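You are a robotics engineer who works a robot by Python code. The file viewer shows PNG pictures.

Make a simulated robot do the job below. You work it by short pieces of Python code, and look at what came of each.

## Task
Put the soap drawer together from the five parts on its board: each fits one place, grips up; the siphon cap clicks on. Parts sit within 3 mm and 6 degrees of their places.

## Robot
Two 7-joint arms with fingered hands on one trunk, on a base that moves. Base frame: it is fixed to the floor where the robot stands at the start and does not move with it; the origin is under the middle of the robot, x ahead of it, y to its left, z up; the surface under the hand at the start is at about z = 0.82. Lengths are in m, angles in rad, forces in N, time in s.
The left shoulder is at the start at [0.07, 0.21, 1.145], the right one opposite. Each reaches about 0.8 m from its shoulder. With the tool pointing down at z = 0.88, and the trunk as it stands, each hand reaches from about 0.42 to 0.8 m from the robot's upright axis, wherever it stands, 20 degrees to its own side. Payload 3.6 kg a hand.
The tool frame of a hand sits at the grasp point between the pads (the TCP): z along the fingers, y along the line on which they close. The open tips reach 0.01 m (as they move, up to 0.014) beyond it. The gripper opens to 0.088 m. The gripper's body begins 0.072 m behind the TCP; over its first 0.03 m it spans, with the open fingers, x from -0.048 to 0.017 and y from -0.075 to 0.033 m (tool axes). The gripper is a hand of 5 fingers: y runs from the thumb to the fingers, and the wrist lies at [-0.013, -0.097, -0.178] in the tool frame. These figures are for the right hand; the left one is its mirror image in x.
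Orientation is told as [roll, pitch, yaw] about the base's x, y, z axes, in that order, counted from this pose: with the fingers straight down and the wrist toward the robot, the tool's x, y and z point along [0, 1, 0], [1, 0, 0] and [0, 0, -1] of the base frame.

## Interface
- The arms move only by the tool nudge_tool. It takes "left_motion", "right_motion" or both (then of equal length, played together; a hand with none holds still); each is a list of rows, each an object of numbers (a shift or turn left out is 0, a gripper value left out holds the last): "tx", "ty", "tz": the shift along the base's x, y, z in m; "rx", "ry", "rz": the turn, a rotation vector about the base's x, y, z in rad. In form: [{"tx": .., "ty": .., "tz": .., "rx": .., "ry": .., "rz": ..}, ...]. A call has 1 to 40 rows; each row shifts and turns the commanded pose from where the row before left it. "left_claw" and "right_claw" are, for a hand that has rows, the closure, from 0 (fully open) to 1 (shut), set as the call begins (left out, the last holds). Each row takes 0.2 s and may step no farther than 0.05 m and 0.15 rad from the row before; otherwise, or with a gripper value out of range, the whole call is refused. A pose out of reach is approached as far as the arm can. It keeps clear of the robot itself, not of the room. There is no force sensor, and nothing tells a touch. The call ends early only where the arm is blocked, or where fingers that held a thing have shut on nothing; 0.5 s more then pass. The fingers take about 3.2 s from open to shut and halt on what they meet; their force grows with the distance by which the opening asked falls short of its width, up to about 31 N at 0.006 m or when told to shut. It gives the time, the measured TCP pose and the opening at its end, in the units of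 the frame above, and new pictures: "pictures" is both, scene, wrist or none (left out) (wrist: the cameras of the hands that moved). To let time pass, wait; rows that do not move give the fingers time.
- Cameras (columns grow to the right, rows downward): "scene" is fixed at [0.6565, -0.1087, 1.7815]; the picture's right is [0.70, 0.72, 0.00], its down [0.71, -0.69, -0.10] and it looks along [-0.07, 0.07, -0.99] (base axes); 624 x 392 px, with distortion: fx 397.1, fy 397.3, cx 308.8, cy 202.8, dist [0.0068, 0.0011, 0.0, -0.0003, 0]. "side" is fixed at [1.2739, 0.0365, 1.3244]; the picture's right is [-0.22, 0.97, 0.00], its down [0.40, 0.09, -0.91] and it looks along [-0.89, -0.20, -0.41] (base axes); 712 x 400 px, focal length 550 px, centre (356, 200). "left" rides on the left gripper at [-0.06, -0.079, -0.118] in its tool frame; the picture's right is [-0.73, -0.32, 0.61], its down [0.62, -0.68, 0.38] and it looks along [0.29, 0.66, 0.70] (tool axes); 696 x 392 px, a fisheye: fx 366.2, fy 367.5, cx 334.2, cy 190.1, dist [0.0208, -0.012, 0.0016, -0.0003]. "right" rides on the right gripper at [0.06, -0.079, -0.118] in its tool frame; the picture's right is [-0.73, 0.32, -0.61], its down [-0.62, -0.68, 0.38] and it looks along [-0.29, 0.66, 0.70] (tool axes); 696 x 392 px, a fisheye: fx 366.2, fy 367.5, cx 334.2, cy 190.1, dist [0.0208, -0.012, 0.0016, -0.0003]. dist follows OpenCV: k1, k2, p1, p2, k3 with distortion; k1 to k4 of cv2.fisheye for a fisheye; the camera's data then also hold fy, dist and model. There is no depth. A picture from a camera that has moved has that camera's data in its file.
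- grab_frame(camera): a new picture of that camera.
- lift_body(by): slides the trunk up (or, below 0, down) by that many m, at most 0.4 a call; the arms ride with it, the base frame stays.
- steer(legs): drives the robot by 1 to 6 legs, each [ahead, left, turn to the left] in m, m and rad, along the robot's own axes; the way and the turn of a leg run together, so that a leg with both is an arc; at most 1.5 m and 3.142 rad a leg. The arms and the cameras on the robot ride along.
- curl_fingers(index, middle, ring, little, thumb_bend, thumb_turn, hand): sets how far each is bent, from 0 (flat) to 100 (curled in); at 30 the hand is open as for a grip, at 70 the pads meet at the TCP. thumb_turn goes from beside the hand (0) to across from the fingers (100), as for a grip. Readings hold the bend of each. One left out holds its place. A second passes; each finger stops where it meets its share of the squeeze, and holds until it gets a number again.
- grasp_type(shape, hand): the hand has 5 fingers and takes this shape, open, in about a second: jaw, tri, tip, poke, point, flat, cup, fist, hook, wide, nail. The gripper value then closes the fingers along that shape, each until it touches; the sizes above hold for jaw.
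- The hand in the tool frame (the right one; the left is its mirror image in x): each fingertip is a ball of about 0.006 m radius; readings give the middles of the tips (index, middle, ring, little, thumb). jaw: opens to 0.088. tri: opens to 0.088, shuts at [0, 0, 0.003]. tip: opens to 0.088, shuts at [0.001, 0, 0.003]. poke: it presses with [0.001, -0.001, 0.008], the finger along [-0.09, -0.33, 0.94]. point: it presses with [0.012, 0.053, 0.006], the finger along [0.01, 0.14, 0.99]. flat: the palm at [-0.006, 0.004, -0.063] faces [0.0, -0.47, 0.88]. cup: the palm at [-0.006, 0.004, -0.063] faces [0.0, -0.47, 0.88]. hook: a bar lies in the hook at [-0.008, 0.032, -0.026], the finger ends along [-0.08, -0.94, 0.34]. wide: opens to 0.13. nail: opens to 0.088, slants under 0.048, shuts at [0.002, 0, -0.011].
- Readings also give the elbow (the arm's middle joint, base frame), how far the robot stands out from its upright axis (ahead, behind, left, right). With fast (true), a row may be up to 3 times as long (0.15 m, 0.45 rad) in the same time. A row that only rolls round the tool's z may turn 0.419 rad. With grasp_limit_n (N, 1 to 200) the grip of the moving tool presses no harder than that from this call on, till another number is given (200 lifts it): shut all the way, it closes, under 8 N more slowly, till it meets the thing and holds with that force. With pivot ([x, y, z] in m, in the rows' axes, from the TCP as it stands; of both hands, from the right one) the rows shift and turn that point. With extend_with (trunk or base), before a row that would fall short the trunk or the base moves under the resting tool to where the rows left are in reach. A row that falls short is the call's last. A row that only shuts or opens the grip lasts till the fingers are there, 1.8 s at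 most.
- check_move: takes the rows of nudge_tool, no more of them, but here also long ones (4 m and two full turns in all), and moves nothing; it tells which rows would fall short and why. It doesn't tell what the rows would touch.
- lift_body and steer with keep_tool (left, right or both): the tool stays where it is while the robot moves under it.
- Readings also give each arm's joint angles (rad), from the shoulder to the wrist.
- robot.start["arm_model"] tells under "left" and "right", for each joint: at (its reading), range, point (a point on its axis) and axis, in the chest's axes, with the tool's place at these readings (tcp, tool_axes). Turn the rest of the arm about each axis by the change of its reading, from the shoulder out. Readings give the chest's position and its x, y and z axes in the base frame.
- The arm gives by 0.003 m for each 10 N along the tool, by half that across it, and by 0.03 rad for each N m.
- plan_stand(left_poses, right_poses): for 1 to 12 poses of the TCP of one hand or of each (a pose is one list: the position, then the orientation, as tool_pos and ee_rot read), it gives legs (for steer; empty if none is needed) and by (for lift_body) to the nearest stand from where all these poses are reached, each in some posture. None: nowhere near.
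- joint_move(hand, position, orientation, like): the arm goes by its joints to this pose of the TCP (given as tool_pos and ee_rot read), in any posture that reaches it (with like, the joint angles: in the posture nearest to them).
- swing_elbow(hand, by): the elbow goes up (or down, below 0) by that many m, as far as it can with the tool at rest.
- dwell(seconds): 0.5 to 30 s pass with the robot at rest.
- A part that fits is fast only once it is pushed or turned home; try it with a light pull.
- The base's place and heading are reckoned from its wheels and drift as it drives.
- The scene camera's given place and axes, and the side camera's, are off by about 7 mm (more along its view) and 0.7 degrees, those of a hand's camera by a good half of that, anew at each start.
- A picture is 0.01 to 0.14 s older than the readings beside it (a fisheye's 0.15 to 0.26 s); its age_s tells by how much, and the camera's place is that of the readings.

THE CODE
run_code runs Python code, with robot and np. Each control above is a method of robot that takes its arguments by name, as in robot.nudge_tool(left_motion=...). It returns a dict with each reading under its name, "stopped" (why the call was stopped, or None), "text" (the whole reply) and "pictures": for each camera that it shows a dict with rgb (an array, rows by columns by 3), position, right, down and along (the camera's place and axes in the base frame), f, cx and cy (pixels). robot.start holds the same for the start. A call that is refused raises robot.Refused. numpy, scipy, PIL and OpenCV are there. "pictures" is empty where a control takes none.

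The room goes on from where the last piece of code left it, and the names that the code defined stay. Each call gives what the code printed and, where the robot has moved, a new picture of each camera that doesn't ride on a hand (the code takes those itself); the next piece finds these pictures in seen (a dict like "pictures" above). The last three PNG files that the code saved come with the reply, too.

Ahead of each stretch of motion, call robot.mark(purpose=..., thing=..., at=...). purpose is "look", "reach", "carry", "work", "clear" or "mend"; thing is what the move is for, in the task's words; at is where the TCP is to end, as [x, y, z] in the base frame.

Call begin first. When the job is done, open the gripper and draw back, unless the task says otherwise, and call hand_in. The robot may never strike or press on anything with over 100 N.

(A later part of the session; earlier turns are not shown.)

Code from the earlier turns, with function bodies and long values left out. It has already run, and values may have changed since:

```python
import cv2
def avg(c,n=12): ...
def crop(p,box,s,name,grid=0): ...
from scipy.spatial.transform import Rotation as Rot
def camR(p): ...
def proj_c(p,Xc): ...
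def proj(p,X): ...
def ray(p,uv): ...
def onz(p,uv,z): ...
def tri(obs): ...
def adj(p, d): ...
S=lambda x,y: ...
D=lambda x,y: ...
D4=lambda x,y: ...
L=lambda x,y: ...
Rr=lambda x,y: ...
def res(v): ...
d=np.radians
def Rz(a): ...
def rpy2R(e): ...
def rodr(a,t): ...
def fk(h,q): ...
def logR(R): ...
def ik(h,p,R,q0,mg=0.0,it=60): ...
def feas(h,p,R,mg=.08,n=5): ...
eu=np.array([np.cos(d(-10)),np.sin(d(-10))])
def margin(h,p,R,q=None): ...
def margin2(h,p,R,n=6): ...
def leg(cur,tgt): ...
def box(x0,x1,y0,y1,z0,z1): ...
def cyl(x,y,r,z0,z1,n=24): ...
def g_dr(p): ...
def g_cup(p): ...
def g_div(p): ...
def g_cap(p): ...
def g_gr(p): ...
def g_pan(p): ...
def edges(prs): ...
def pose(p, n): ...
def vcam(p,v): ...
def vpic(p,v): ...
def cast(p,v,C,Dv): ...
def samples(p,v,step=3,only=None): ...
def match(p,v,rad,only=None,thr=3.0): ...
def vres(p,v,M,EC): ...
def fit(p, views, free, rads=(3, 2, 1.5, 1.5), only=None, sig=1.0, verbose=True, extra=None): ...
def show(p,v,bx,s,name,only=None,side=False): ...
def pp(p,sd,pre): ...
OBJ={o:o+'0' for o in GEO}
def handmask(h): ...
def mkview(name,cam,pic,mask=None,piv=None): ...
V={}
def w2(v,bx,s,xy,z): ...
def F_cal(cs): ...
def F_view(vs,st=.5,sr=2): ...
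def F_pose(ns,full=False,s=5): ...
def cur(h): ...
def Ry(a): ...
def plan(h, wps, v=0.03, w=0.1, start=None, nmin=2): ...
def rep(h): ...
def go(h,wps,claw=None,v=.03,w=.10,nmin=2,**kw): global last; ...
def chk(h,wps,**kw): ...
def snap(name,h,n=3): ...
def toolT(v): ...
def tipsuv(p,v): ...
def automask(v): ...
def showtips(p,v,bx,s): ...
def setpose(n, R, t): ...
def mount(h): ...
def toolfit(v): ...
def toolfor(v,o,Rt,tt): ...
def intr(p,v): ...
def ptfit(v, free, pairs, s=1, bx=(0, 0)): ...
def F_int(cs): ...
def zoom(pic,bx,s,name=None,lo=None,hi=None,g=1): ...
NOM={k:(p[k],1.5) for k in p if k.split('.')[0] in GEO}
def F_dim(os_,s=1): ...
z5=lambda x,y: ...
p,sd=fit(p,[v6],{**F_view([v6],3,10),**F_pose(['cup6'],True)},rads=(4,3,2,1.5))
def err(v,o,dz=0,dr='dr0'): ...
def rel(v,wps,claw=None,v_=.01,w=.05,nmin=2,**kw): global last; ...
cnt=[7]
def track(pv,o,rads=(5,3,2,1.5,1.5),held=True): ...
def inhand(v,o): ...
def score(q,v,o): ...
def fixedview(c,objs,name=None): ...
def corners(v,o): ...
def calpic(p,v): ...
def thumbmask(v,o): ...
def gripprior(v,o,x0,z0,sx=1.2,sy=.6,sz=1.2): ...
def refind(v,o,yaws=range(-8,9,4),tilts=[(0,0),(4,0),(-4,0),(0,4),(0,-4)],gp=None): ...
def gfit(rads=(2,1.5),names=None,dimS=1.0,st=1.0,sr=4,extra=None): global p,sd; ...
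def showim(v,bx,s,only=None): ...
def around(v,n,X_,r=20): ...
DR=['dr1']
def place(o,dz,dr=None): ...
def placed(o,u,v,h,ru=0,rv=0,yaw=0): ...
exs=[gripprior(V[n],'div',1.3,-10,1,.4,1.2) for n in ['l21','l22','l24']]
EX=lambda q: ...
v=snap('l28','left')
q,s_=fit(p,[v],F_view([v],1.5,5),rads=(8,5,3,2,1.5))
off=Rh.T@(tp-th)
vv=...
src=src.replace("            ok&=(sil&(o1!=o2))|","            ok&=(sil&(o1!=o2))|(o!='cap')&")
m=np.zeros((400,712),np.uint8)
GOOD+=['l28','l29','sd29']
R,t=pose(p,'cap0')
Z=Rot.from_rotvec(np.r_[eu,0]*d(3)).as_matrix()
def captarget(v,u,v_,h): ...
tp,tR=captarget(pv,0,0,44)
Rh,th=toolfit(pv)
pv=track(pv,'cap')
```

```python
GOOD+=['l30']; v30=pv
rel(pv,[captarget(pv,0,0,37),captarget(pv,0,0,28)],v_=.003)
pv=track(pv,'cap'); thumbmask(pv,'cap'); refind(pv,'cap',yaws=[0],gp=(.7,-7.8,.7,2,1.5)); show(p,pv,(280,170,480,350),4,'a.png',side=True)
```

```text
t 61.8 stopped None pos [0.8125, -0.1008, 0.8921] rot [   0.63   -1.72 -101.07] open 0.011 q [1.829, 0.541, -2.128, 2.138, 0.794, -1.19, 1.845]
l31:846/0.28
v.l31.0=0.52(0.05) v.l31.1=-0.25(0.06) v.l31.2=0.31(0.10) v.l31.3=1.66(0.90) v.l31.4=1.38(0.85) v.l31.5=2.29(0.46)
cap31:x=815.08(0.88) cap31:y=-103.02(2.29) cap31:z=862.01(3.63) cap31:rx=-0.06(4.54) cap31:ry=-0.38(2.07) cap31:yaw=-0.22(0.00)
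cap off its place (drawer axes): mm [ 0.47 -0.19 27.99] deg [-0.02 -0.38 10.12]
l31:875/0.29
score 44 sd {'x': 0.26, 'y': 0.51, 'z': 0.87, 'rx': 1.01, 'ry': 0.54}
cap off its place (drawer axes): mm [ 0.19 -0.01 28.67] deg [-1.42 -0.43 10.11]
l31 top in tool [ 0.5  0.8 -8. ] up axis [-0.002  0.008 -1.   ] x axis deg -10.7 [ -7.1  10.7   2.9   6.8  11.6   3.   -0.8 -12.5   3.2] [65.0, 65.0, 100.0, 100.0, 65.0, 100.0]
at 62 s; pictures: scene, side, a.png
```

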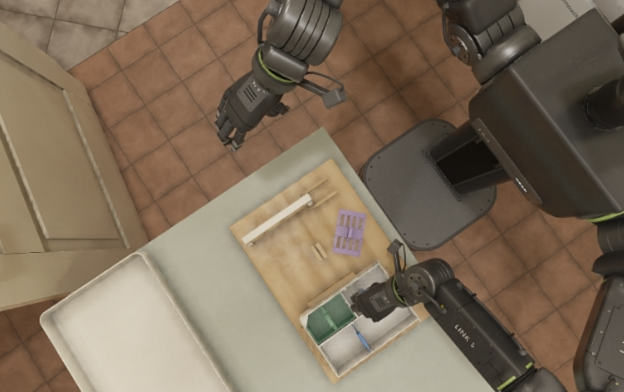

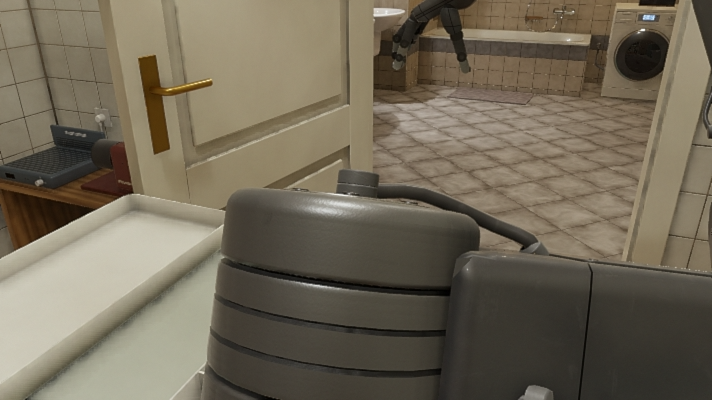

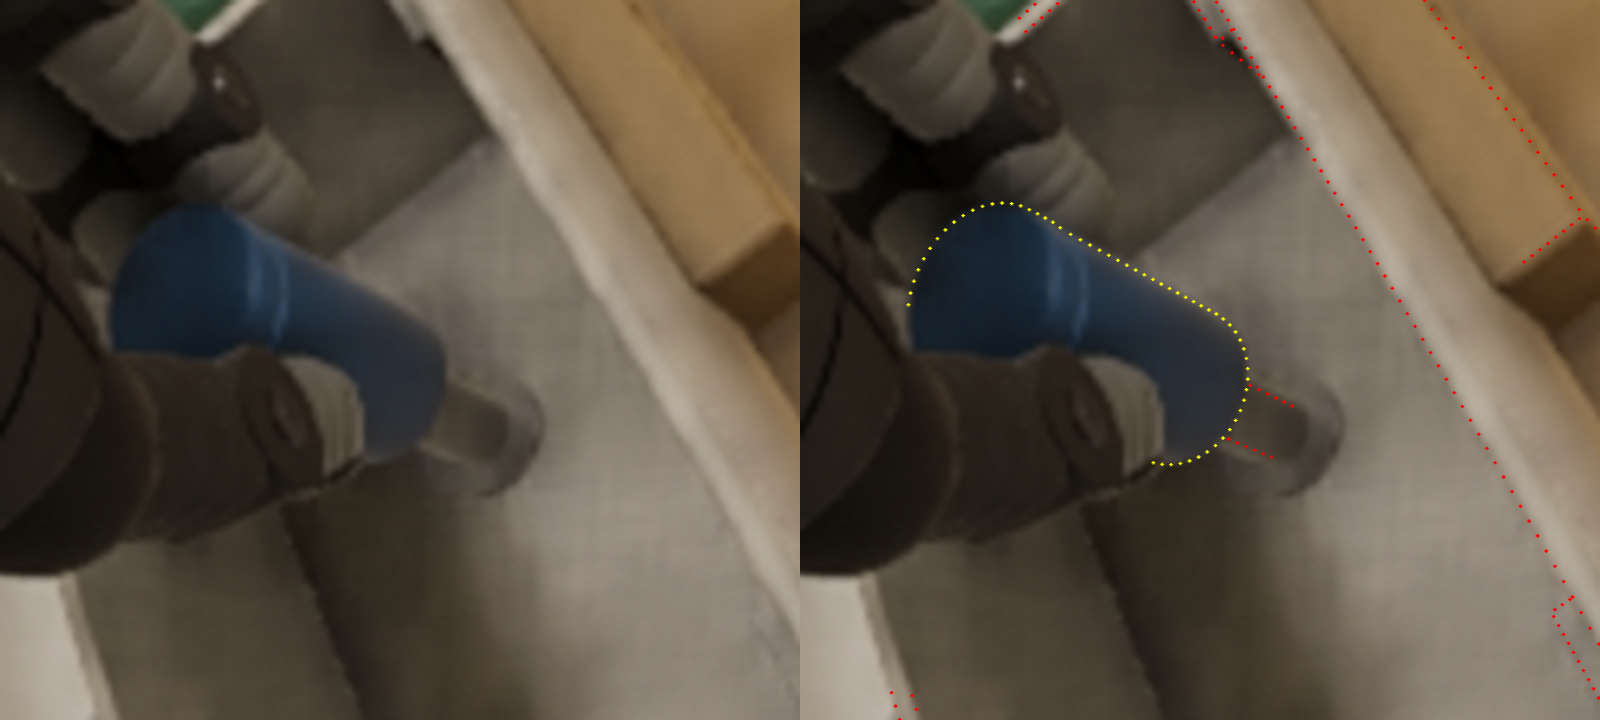

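```python
def hit(v,uv,axis,val,n=None):
    R,t=pose(p,n or v['objs']['dr']); c=vpic(p,v); o=R.T@(c['position']*1000-t); r_=R.T@ray(c,uv); return o+r_*(val-o[axis])/r_[axis]
cz=lambda bx,s,x,y:(bx[0]+x/s-.5,bx[1]+y/s-.5)
for xy in [(350,247),(480,142)]: print('floor',hit(pv,cz((280,170),4,*xy),1,p['dr.c']+p['dr.t']/2))
for xy in [(285,505),(362,715)]: print('floor',hit(pv,cz((280,170),4,*xy),0,p['dr.m']-p['dr.t']/2))
src=src.replace("    ld,l0,l1,lh=","    o+=[cyl(p['dr.tu'],p['dr.tv'],p['dr.kr'],0,p['dr.kh']),cyl(p['dr.tu'],p['dr.tv'],p['dr.tr2'],0,p['dr.th']-4)]\n    ld,l0,l1,lh="); exec(src)
for k,x in dict(kr=(9,1),kh=(4,2),tr2=(4.7,.5)).items(): p['dr.'+k]=float(x[0]); NOM['dr.'+k]=x
GOOD+=['l31']; exs+=[gripprior(V[n],'cap',.7,-7.8,.7,2,.5) for n in ['l30','l31']]
gfit((3,2,1.5),names=GOOD,extra=EX); pp(p,sd,['zb','dr.','dr1','gr']); err(pv,'cap',dr='dr1')
Rh,th=toolfit(pv); h0=p['cap31:z']-p['zb']
rel(pv,[(th+[0,0,(7-h0)/1000],None)],v_=.005)
pv=track(pv,'cap'); thumbmask(pv,'cap'); refind(pv,'cap',yaws=[0],gp=(.7,-7.8,.7,2,2.5)); show(p,pv,(260,150,460,350),4,'a.png',side=True)
```

```text
floor [ 41.9397 110.9768   1.9068]
floor [ 16.3343 110.9768   1.984 ]
floor [ 69.968  139.2083  -0.6158]
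floor [ 69.968  174.5549   1.5016]
scene0:740/0.26 side0:1000/0.14 left0:1244/0.26 right0:1161/0.29 left1:1382/0.27 right1:926/0.23 left2:1109/0.22 right2:776/0.24 l3:1426/0.19 l4:1303/0.21 l5:1257/0.18 l6:953/0.17 l8:869/0.19 l12:906/0.15 l16:870/0.16 l18:740/0.20 l19:1006/0.18 l20:879/0.17 l21:903/0.18 l22:1561/0.21 sc22:609/0.26 l24:1601/0.21 l26:1651/0.22 l27:593/0.20 l28:327/0.16 l29:309/0.16 sd29:621/0.13 l30:893/0.26 l31:878/0.24
zb=833.84(0.58)
dr.W=149.61(0.22) dr.L=219.71(0.28) dr.H=52.53(0.15) dr.t=2.60(0.02) dr.m=71.28(0.10) dr.c=109.70(0.16) dr.f=6.87(0.16) dr.ft=2.36(0.11) dr.ch=19.96(0.11) dr.sv=89.73(0.16) dr.sg=4.62(0.15) dr.rw=2.93(0.11) dr.rd=4.38(0.10) dr.rh=50.41(0.31) dr.fl=2.50(0.10) dr.tu=36.24(0.08) dr.tv=149.78(0.21) dr.tr=3.74(0.05) dr.th=34.19(0.30) dr.w0=-13.99(0.05) dr.w1=-1.11(1.50) dr.w2=29.94(0.25) dr.w3=159.26(0.25) dr.w4=18.12(0.16) dr.s0=25.95(0.56) dr.s1=122.21(1.39) dr.s2=220.08(0.31) dr.s3=234.73(0.38) dr.s4=3.62(0.89) dr.ld=4.09(0.05) dr.l0=2.93(0.07) dr.l1=14.44(0.08) dr.lh=44.50(0.19) dr.kr=8.96(0.08) dr.kh=4.51(0.50) dr.tr2=3.70(0.10)
dr1:x=752.13(0.34) dr1:y=-243.63(0.33) dr1:yaw=-10.30(0.10)
gr.L=103.39(0.17) gr.W=65.19(0.10) gr.H=0.33(0.11) gr.tw=22.55(0.17) gr.tt=8.88(0.11) gr.th=20.74(0.16) gr0:x=700.17(0.35) gr0:y=-22.91(0.34) gr0:yaw=-55.09(0.11)
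cap off its place (drawer axes): mm [ 0.36  0.03 28.72] deg [-1.6  -0.59 10.06]
t 63.4 stopped None pos [0.8125, -0.1015, 0.8707] rot [   0.63   -1.72 -101.07] open 0.0115 q [1.785, 0.522, -2.157, 2.115, 0.735, -1.18, 1.883]
l32:775/0.24
v.l32.0=0.00(0.03) v.l32.1=-0.34(0.06) v.l32.2=0.35(0.09) v.l32.3=-1.09(0.78) v.l32.4=-1.34(0.81) v.l32.5=-0.03(0.45)
cap32:x=814.83(0.91) cap32:y=-102.85(2.40) cap32:z=841.91(3.75) cap32:rx=-1.19(4.66) cap32:ry=-2.24(1.98) cap32:yaw=-0.20(0.00)
cap off its place (drawer axes): mm [ 0.28 -0.07  8.07] deg [-0.98 -2.34 10.1 ]
l32:806/0.25
score 41 sd {'x': 0.28, 'y': 0.61, 'z': 1.02, 'rx': 1.01, 'ry': 0.55}
cap off its place (drawer axes): mm [ 0.27 -0.11  8.32] deg [-3.07 -2.71 10.2 ]
l32 top in tool [ 0.   0.1 -9.1] up axis [-0.042 -0.016 -0.999] x axis deg -10.9 [ -7.1  10.7   2.9   6.8  11.6   3.   -0.8 -13.2   3.3] [65.0, 64.0, 100.0, 100.0, 65.0, 100.0]
at 63 s; pictures: scene, side, a.png
```

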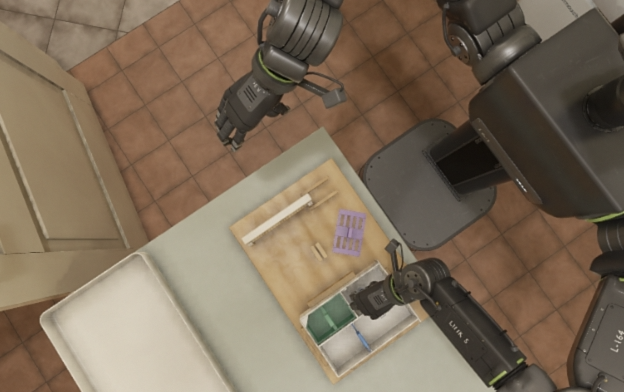

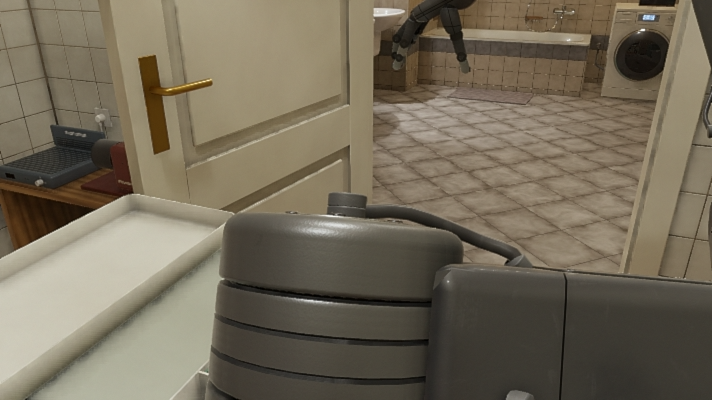

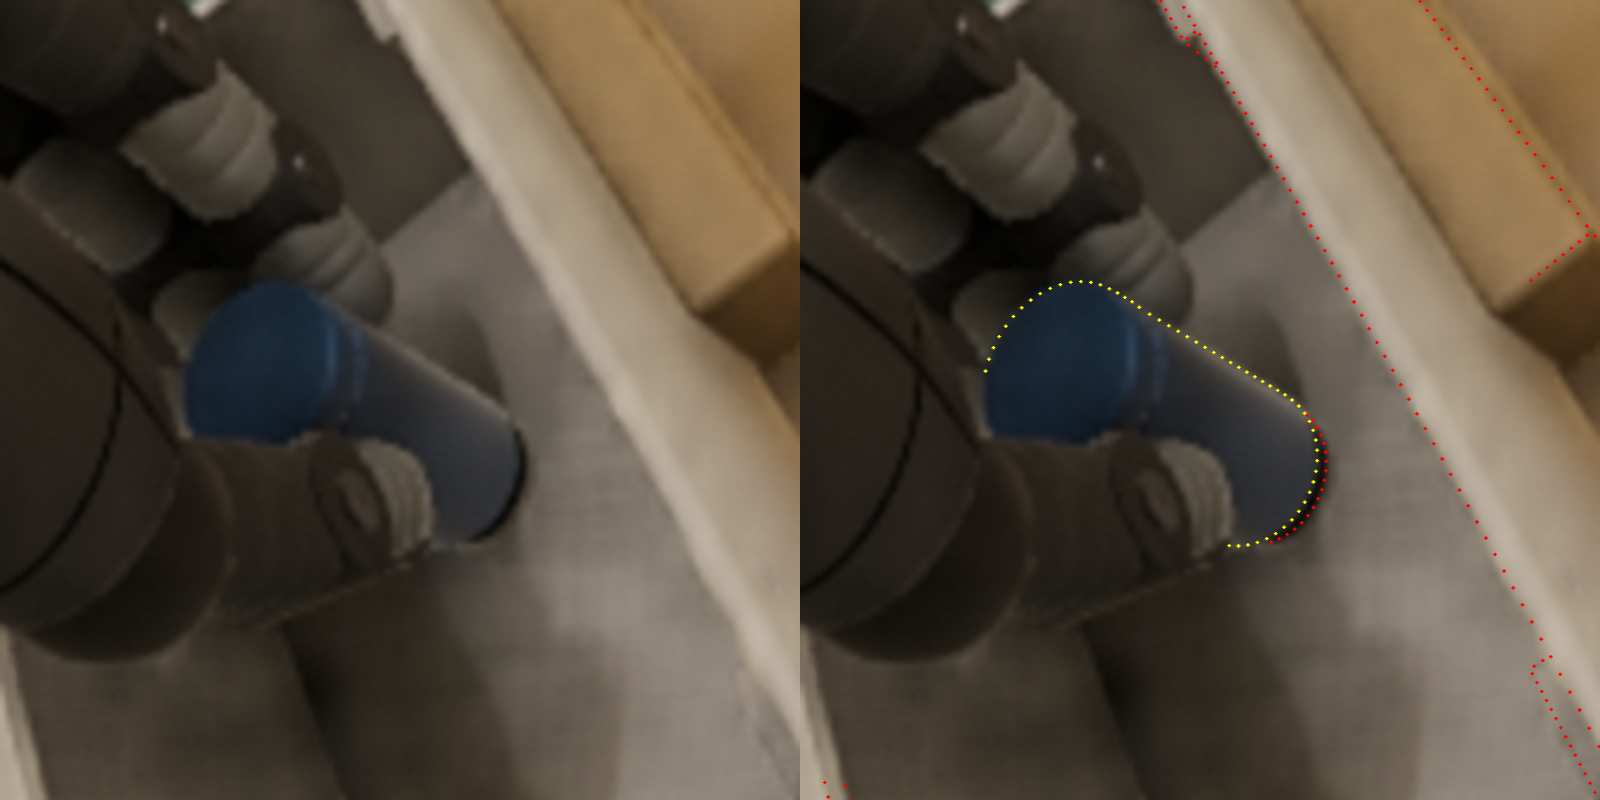

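```python
Rd,_=pose(p,'dr1'); Rh,th=toolfit(pv); v32=pv
robot.mark(purpose='work',thing='siphon cap',at=[.8135,-.1025,.863])
rel(pv,[(th+Rd@[.001,-.0008,-.001],None),(th+Rd@[.001,-.0008,-.0065],None)],v_=.0012,grasp_limit_n=16)
pv=track(pv,'cap'); thumbmask(pv,'cap'); refind(pv,'cap',yaws=[0],gp=(.3,-9,1,2,4)); show(p,pv,(260,150,460,350),4,'a.png',side=True); print(toolfit(pv)[1]-th)
```

```text
t 64.8 stopped None pos [0.8143, -0.1029, 0.8663] rot [   0.57   -1.83 -101.07] open 0.0099 q [1.775, 0.522, -2.161, 2.107, 0.723, -1.175, 1.881]
l33:780/0.26
v.l33.0=0.39(0.03) v.l33.1=-0.39(0.06) v.l33.2=-1.36(0.09) v.l33.3=0.21(0.78) v.l33.4=-0.78(0.77) v.l33.5=0.70(0.44)
cap33:x=814.96(0.96) cap33:y=-104.40(2.99) cap33:z=838.71(4.09) cap33:rx=-3.61(4.81) cap33:ry=-1.33(2.33) cap33:yaw=-0.11(0.00)
cap off its place (drawer axes): mm [ 0.69 -1.57  4.87] deg [-3.48 -1.65 10.19]
l33:818/0.26
score 35 sd {'x': 0.31, 'y': 0.72, 'z': 1.24, 'rx': 1.32, 'ry': 0.66}
cap off its place (drawer axes): mm [-0.09  0.04  5.89] deg [-1.8  -0.83 10.16]
l33 top in tool [ -0.4   0.1 -10.5] up axis [-0.008  0.005 -1.   ] x axis deg -10.8 [ -8.5   9.7   2.9   8.5  10.4   3.   -1.5 -12.7   2.1] [66.0, 66.0, 100.0, 100.0, 65.0, 100.0]
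[ 0.0012 -0.0009 -0.0038]
at 65 s; pictures: scene, side, a.png
```

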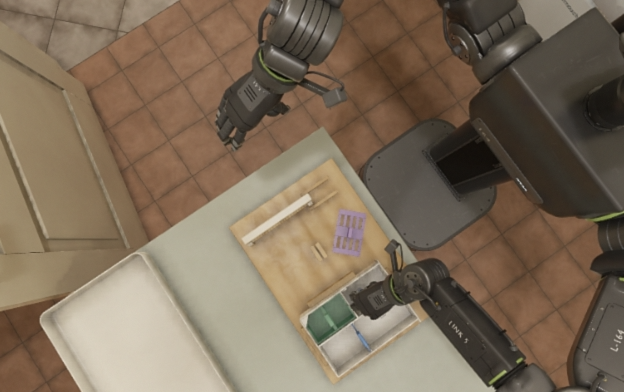

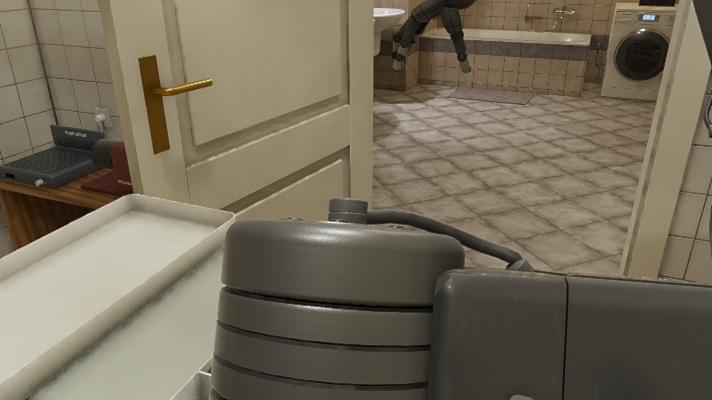

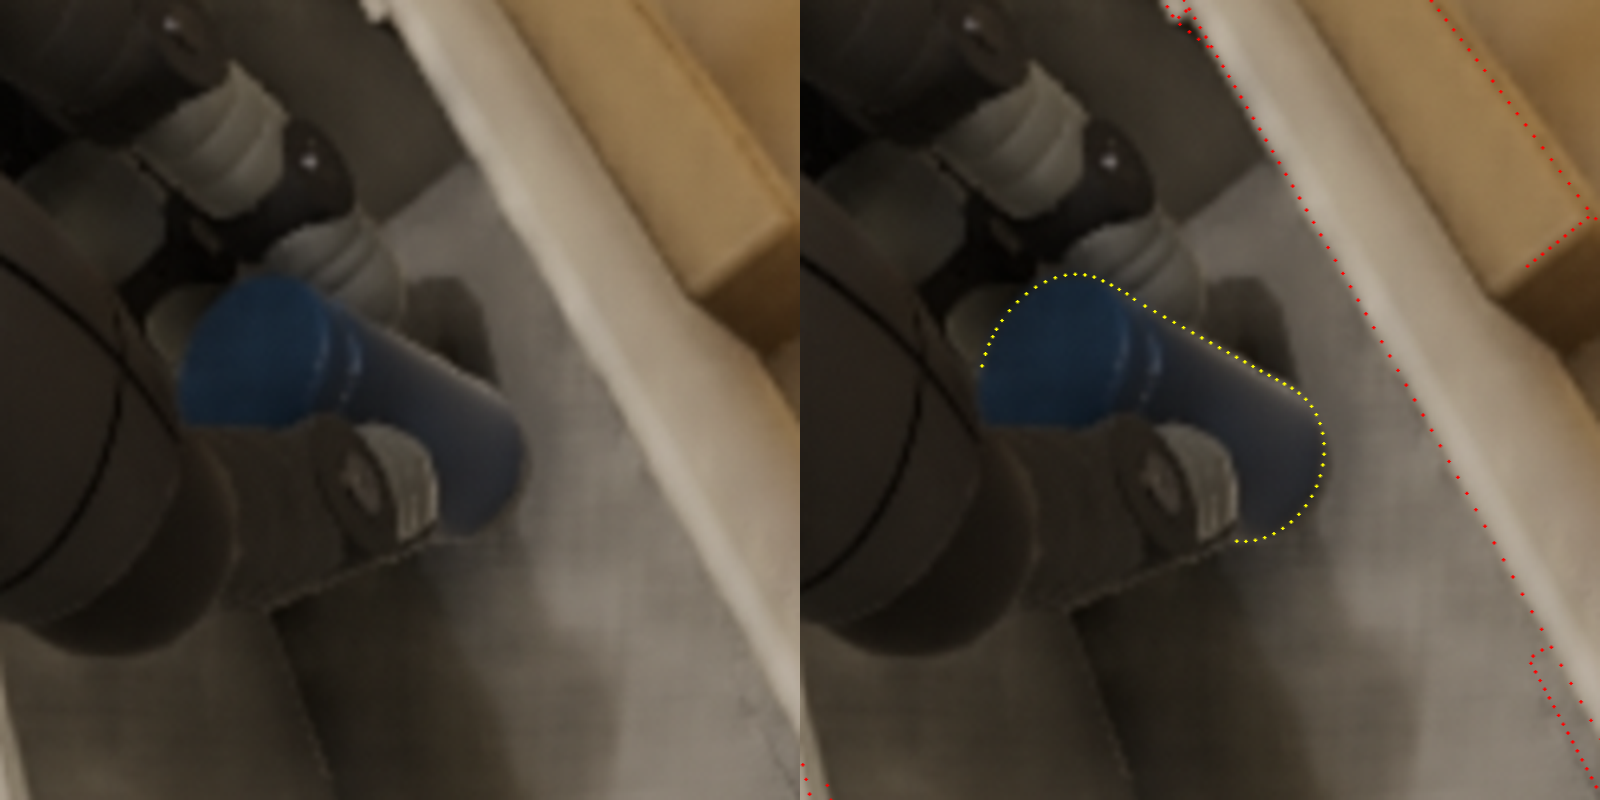

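```python
def caph(v):
    n=v['objs']['cap']; Rd,td=pose(p,v['objs']['dr'])
    def ex(q):
        R,t=pose(q,n); a=Rd.T@(t-td); b=Rd.T@(t+R[:,2]*28-td); c=np.array([p['dr.tu'],p['dr.tv']]); return np.r_[a[:2]-c,b[:2]-c]/.3
    q,s_=fit(p,[v],F_pose([n],True),rads=(3,2,1.5),only=['cap'],extra=ex,verbose=False); p.update(q)
    print(v['name'],'cap bottom %.2f(%.2f)'%(p[n+':z']-p['zb'],s_[n+':z']),'hand z %.2f'%(toolfit(v)[1][2]*1000),(ex(p)*.3).round(2))
v33=pv; Rh,th=toolfit(pv)
rel(pv,[(th+[0,0,-.0045],None)],v_=.0015)
pv=track(pv,'cap',held=False); thumbmask(pv,'cap')
for v in [v32,v33,pv]: caph(v)
inhand(pv,'cap'); show(p,pv,(260,150,460,350),4,'a.png',side=True)
```

```text
t 65.8 stopped None pos [0.814, -0.1008, 0.8653] rot [   0.46   -2.06 -100.96] open 0.0102 q [1.766, 0.522, -2.161, 2.1, 0.716, -1.173, 1.883]
l34:767/0.26
v.l34.0=1.83(0.03) v.l34.1=0.54(0.06) v.l34.2=0.27(0.08) v.l34.3=-0.48(0.73) v.l34.4=-0.60(0.77) v.l34.5=0.68(0.46)
cap34:x=814.24(0.82) cap34:y=-101.92(2.13) cap34:z=839.08(3.37) cap34:rx=-2.74(4.55) cap34:ry=-0.90(2.53) cap34:yaw=-0.14(0.00)
cap off its place (drawer axes): mm [-0.47  0.74  5.24] deg [-2.65 -1.15 10.16]
l32 cap bottom 7.32(0.33) hand z 870.80 [ 0.24 -0.25 -0.24  0.09]
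l33 cap bottom 5.10(0.32) hand z 867.10 [-0.02 -0.12 -0.08  0.03]
l34 cap bottom 3.59(0.37) hand z 865.20 [-0.06 -0.05 -0.03  0.01]
l34 top in tool [  0.7   1.4 -10. ] up axis [ 0.01   0.034 -0.999] x axis deg -10.8 [ -8.5   9.7   2.9   8.5  10.4   3.    0.5 -12.    2.3] [67.0, 66.0, 100.0, 100.0, 65.0, 100.0]
at 66 s; pictures: scene, side, a.png
```

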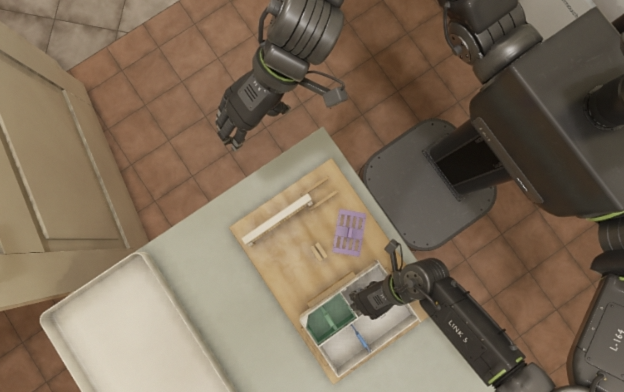

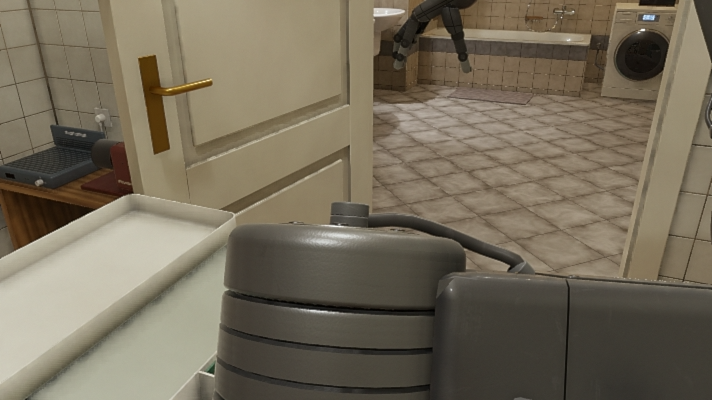

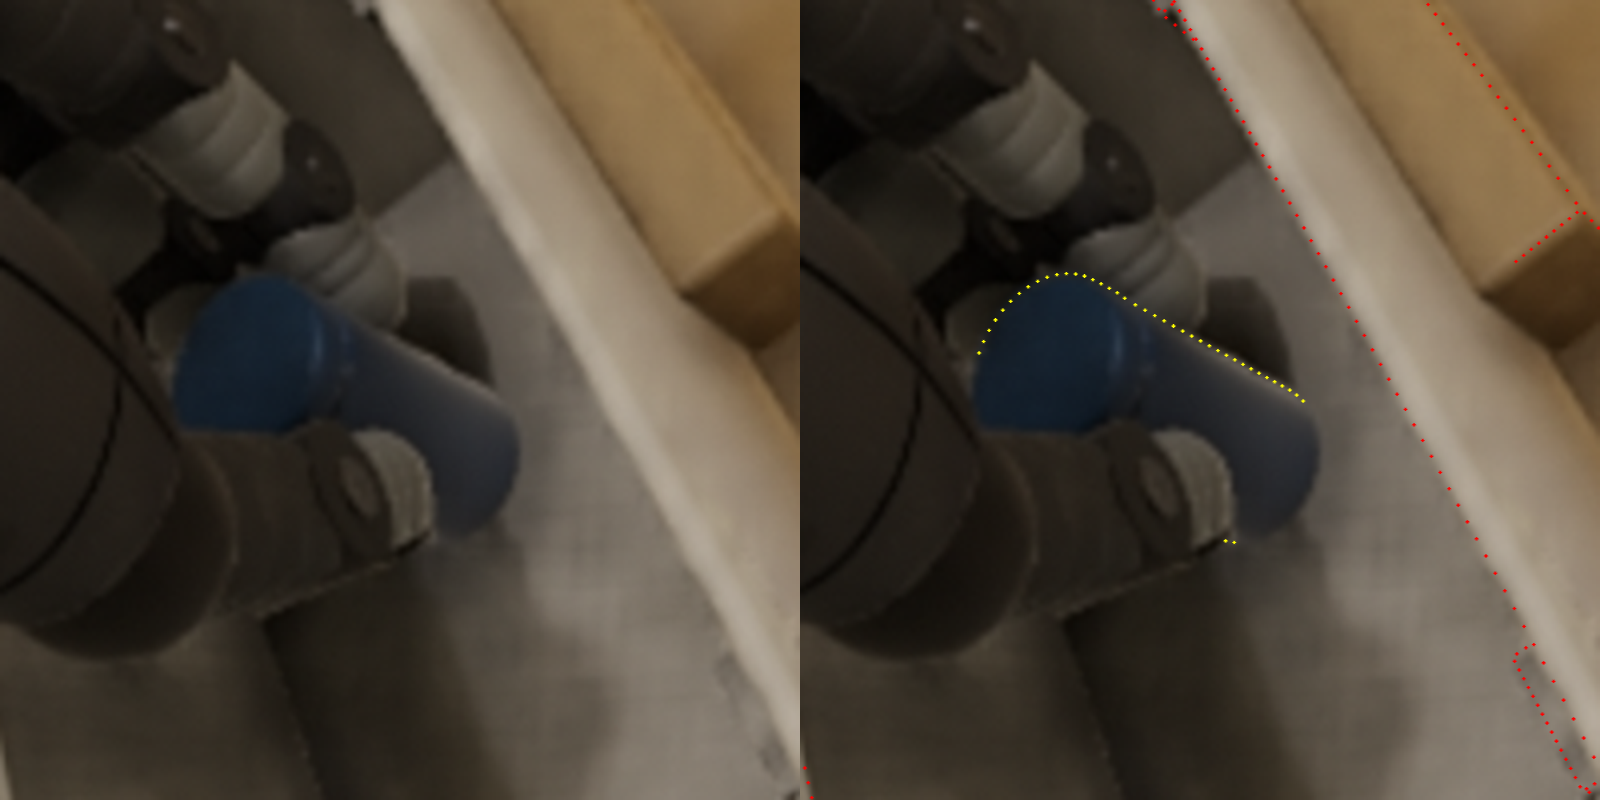

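```python
v34=pv
last=robot.nudge_tool(left_motion=[{'tz':.002},{'tz':.002},{'tz':.0015},{'tz':.001},{'tz':.0012},{'tz':.0012},{'tz':.0012},{'tz':.001}],grasp_limit_n=2); rep('left')
pv=track(pv,'cap',held=False); thumbmask(pv,'cap'); caph(pv); inhand(pv,'cap'); show(p,pv,(260,150,460,350),4,'a.png',side=True); show(p,pv,(230,0,696,392),3,'b.png')
```

```text
t 67.8 stopped None pos [0.8146, -0.1025, 0.8696] rot [   0.52   -1.78 -101.01] open 0.0107 q [1.778, 0.531, -2.152, 2.11, 0.735, -1.178, 1.871]
l35:685/0.30
v.l35.0=0.27(0.05) v.l35.1=-1.12(0.07) v.l35.2=-1.57(0.09) v.l35.3=-10.04(0.85) v.l35.4=5.88(0.88) v.l35.5=0.48(0.52)
cap35:x=815.25(1.60) cap35:y=-102.53(4.75) cap35:z=837.43(5.00) cap35:rx=-0.12(4.77) cap35:ry=0.08(2.14) cap35:yaw=-0.14(0.00)
cap off its place (drawer axes): mm [0.64 0.33 3.59] deg [-0.12  0.07 10.16]
l35 cap bottom 4.16(0.33) hand z 867.53 [0.2  0.02 0.6  0.38]
l35 top in tool [ 0.2 -0.2 -8.3] up axis [ 0.02   0.028 -0.999] x axis deg -10.8 [ -7.9  10.7   3.1   8.1  12.5   4.1  -0.2 -13.9   2.5] [65.0, 64.0, 98.0, 99.0, 64.0, 100.0]
at 68 s; pictures: scene, side, a.png, b.png
```

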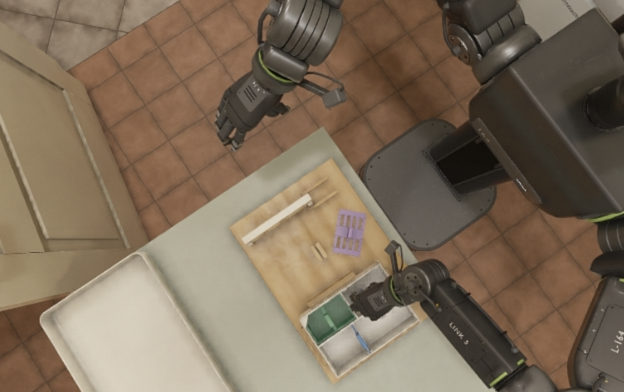

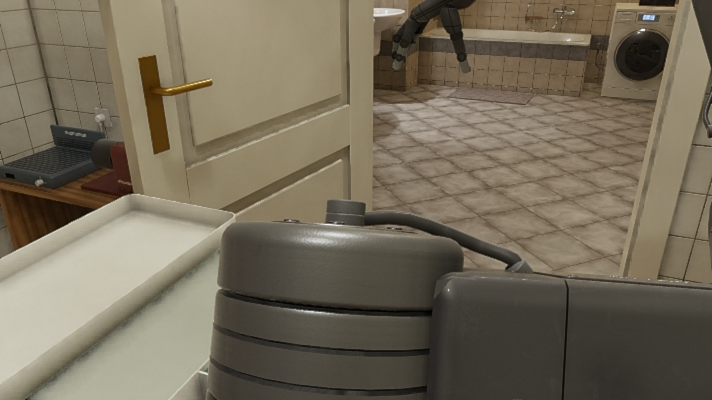

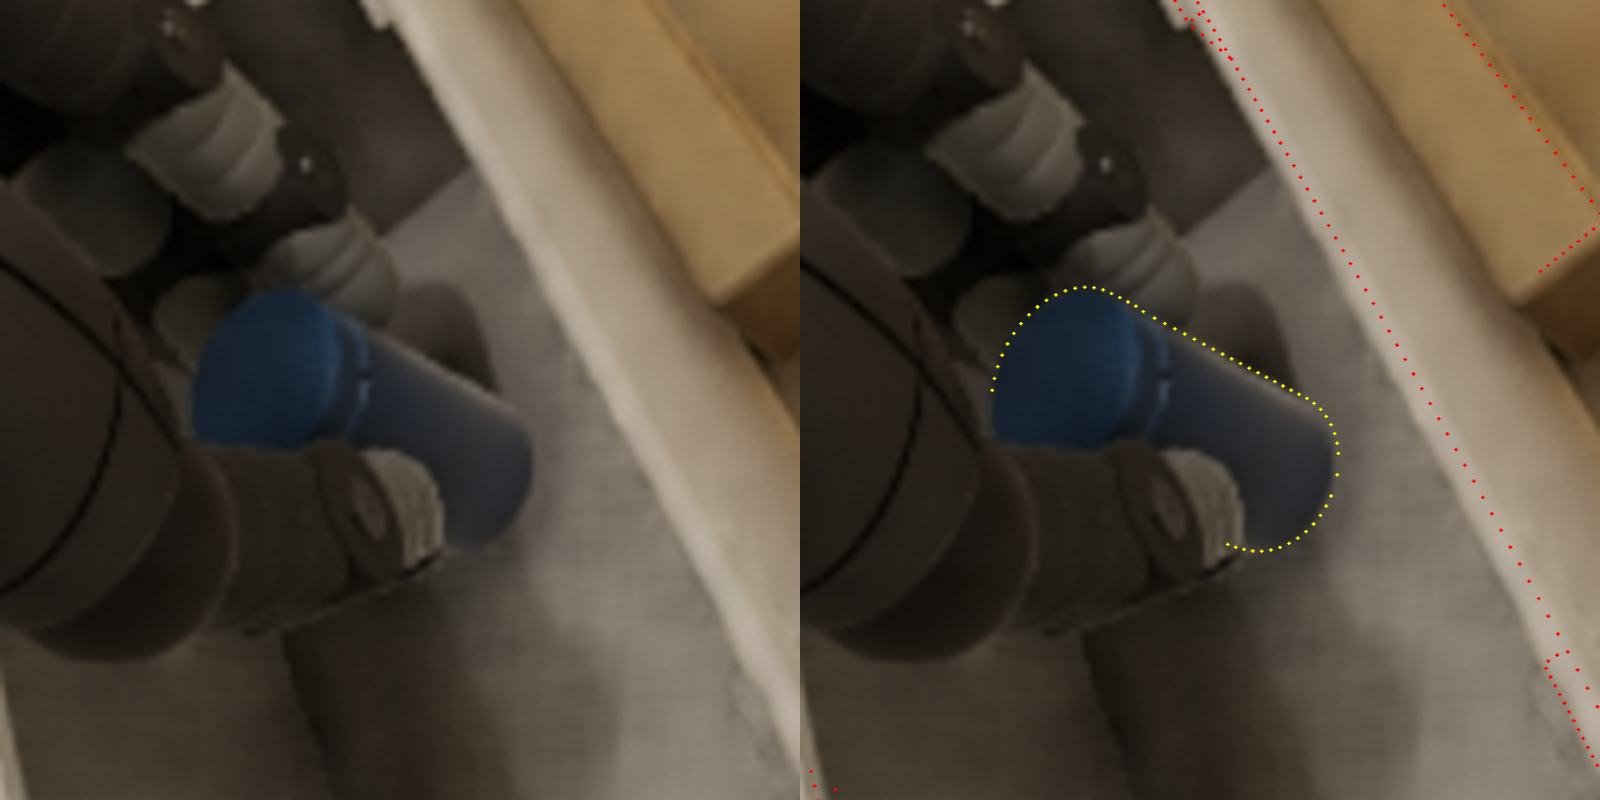

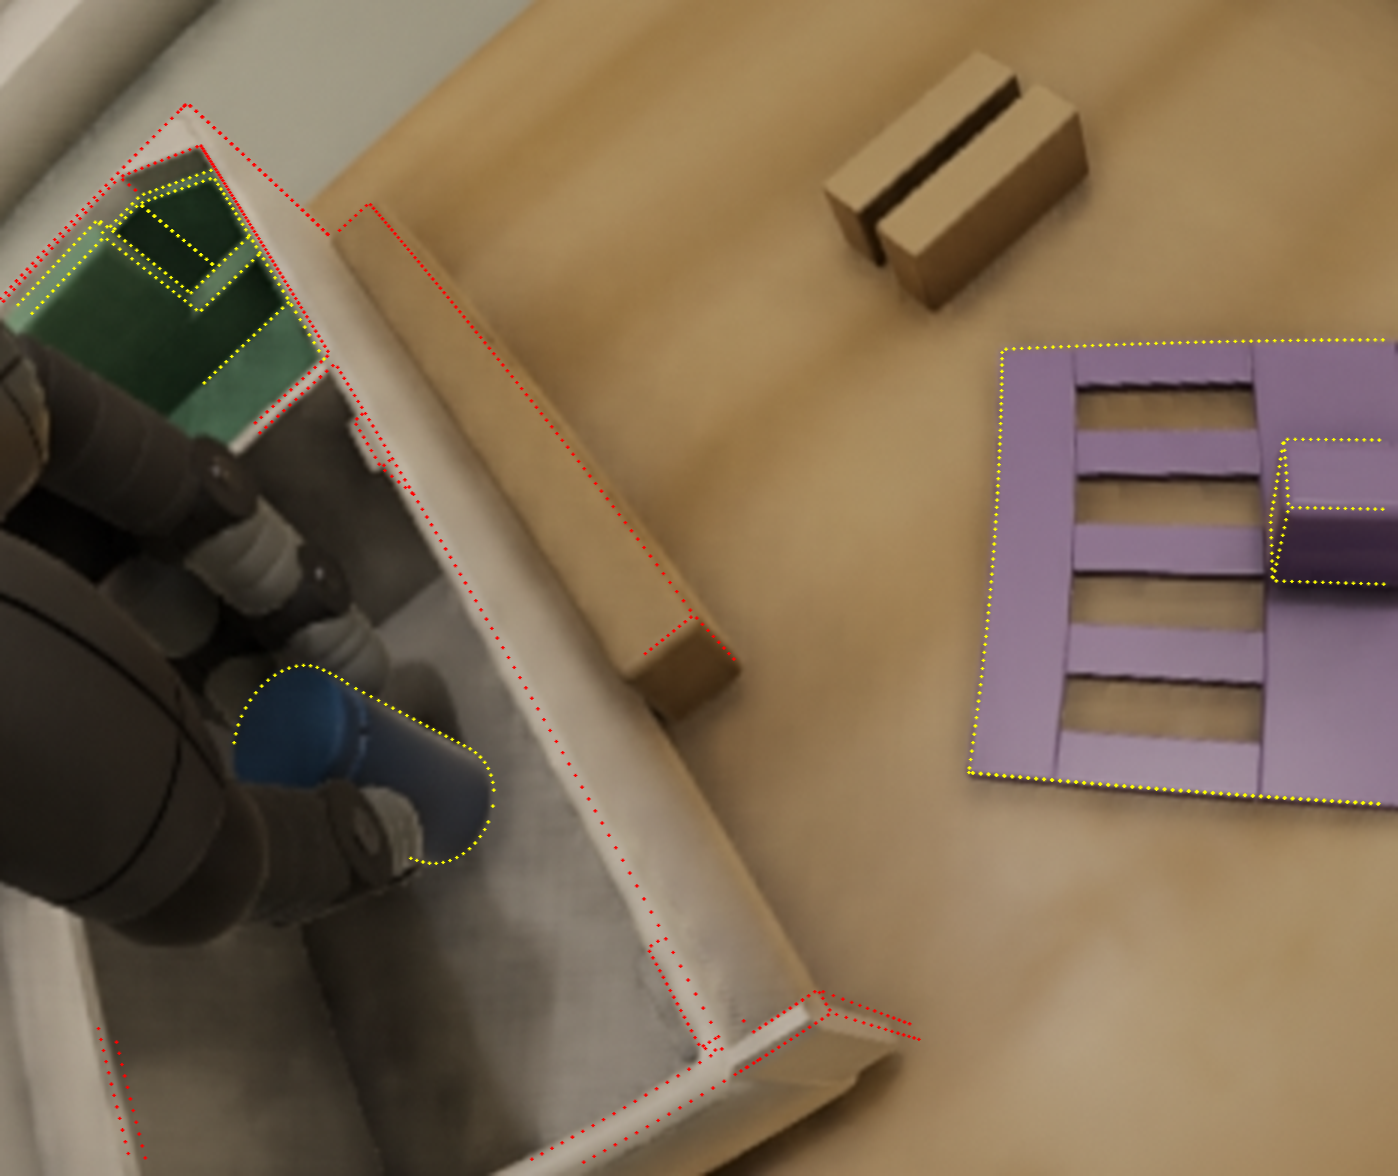

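```python
setpose('dr35',*pose(p,'dr1')); pv['objs']['dr']='dr35'; pv['objs'].pop('cup')
m=pv['mask'].astype(np.uint8); cv2.fillPoly(m,[np.array([(338,70),(356,60),(485,220),(440,235)])],1); pv['mask']=m>0
for i in range(6): p['v.l35.%d'%i]=0.
q,s_=fit(p,[pv],{**F_view([pv],1,3),**F_pose(['dr35'],True,2)},rads=(9,6,4,2,1.5),only=['dr','gr','pan']); p.update(q); pp(p,s_,['dr35','dr1','v.l35','zb'])
caph(pv); Rd5,td5=pose(p,'dr35'); print('cap in drawer',Rd5.T@(pose(p,'cap35')[1]-td5),'drawer lift at tube',(Rd5@[36,150,0]+td5)[2]-p['zb'])
show(p,pv,(230,0,696,392),3,'b.png')
```

```text
l35:556/0.19
dr35:x=752.15(0.37) dr35:y=-243.16(0.19) dr35:z=833.57(0.55) dr35:rx=0.63(0.17) dr35:ry=-0.14(0.16) dr35:yaw=-10.75(0.11)
dr1:x=752.13(0.00) dr1:y=-243.63(0.00) dr1:yaw=-10.30(0.00)
v.l35.0=0.31(0.14) v.l35.1=-1.08(0.22) v.l35.2=-0.15(0.41) v.l35.3=-0.56(2.57) v.l35.4=-1.44(2.46) v.l35.5=0.76(1.71)
zb=833.84(0.00)
l35 cap bottom 4.85(0.36) hand z 868.95 [-0.04 -0.04  0.07  0.05]
cap in drawer [ 36.1945 149.7404   3.4116] drawer lift at tube 1.4391595759511802
at 68 s; pictures: b.png
```

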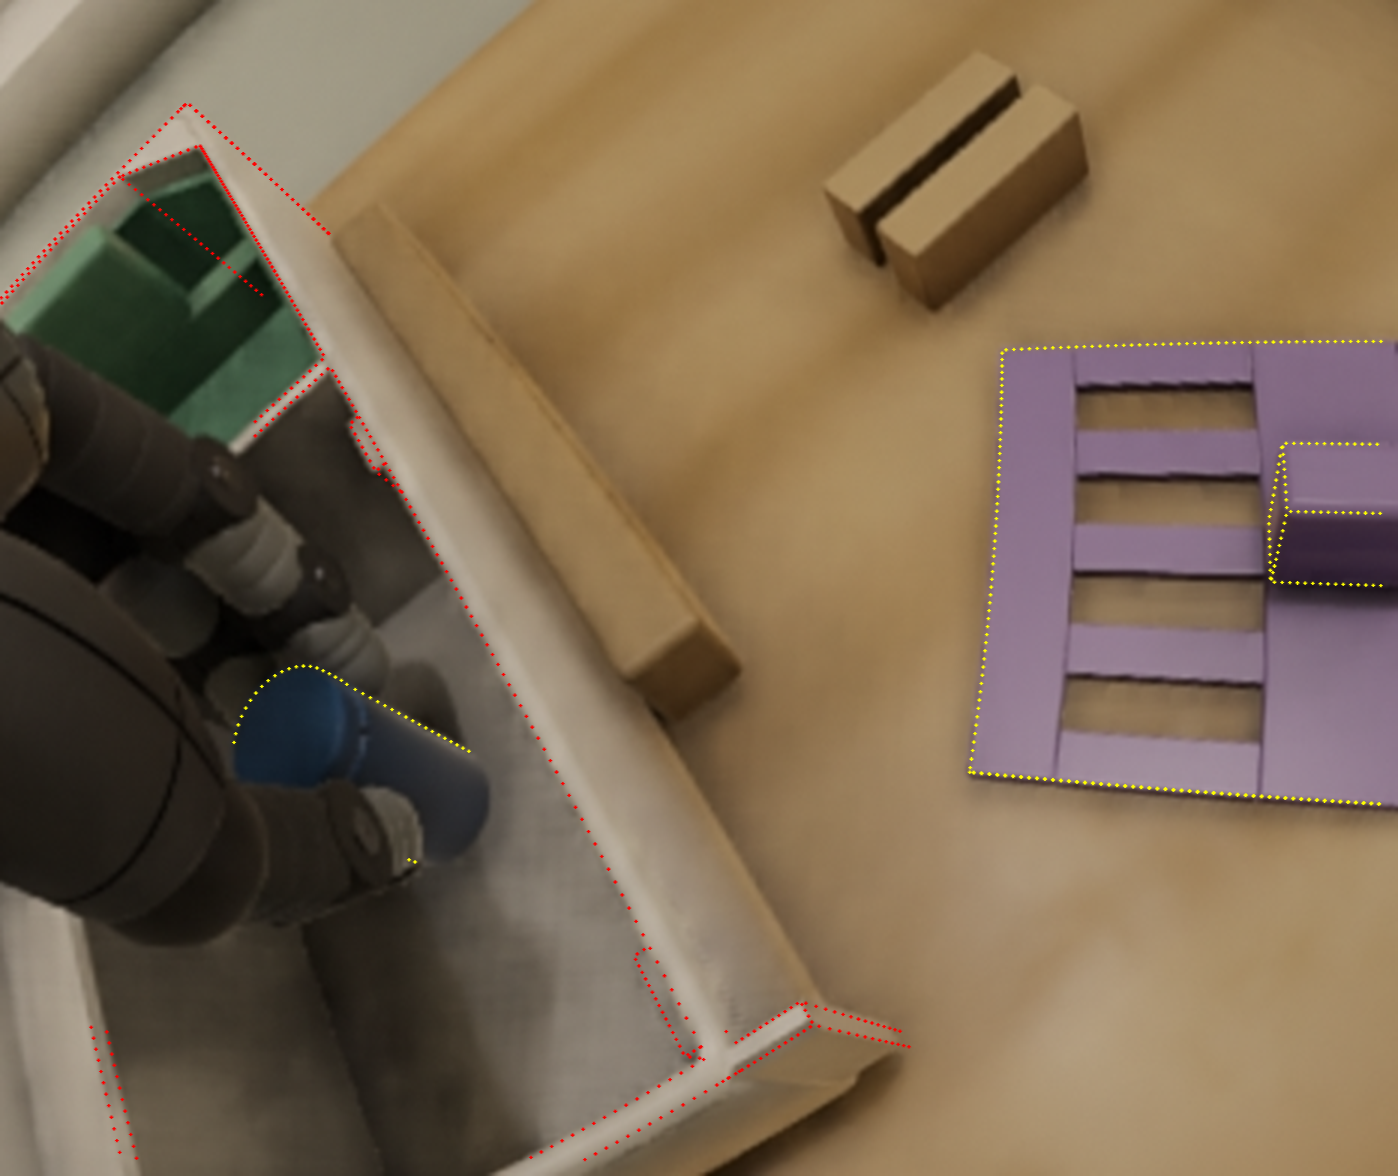

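```python
robot.mark(purpose='clear',thing='siphon cap',at=[.814,-.102,.915])
last=robot.nudge_tool(left_motion=[{'tz':-.0015},{'tz':-.0015}]); rep('left')
last=robot.nudge_tool(left_motion=[{}],left_claw=.74); rep('left')
v=snap('l36','left'); automask(v); thumbmask(v,'cap')
tp=np.array([p['gr0:x'],p['gr0:y'],p['zb']+p['gr.th']])/1000; tR=Ry(p['gr0:yaw']-90)
robot.mark(purpose='reach',thing='purple grid',at=[float(tp[0]),float(tp[1]),float(tp[2]-.007)])
c0,_=cur('left')
go('left',[(c0+[0,0,.03],None),(c0+[-.015,.01,.052],Ry(-108)),(tp+[0.022,-.014,.058],Ry(-138)),(tp+[0,0,.02],tR)],v=.022)
v=snap('l37','left'); automask(v); thumbmask(v,'gr'); v.pop('mask_gr'); cnt[0]=38
for k in ['x','y','yaw']: p['dr2:'+k]=p['dr35:'+k]
DR[0]='dr2'; setpose('capF',*place('cap',3.6))
def carry(nf,nt,d1,d2):
    R1,t1=pose(p,d1); R2,t2=pose(p,d2); R,t=pose(p,nf); setpose(nt,R2@R1.T@R,t2+R2@R1.T@(t-t1))
carry('cupF','cupG','dr1','dr2'); carry('divF','divG','dr1','dr2'); OBJ.update(dr='dr2',cap='capF',cup='cupG',div='divG')
for n in ['l36','l37']: V[n]['objs']=dict(OBJ)
q,s_=fit(p,[v,V['l36']],{**F_view([v,V['l36']],1.2,4),**F_pose(['dr2'],s=1)},rads=(8,5,3,2,1.5)); p.update(q); pp(p,s_,['v.l37','dr2']); caph(V['l36'])
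show(p,v,(0,0,696,392),2.4,'a.png')
```

```text
t 68.5 stopped None pos [0.8136, -0.1019, 0.868] rot [   0.57   -1.78 -101.01] open 0.0108 q [1.772, 0.527, -2.152, 2.107, 0.728, -1.178, 1.874]
t 70.4 stopped None pos [0.815, -0.1, 0.8683] rot [   0.52   -2.01 -100.96] open 0.0211 q [1.77, 0.527, -2.154, 2.112, 0.721, -1.183, 1.881]
t 73.1 stopped None pos [0.6987, -0.0258, 0.874] rot [   0.06    0.17 -144.96] open 0.0242 q [1.785, 0.325, -2.105, 2.056, 0.801, -0.782, 1.367]
l37:715/0.28 l36:814/0.25
v.l37.0=0.49(0.07) v.l37.1=0.12(0.07) v.l37.2=2.00(0.14) v.l37.3=-1.06(1.43) v.l37.4=-5.76(0.87) v.l37.5=3.46(0.75)
dr2:x=751.82(0.17) dr2:y=-243.39(0.09) dr2:yaw=-10.41(0.06)
l36 cap bottom 3.48(0.33) hand z 867.58 [-0.01 -0.07  0.17  0.14]
at 73 s; pictures: scene, side, a.png
```

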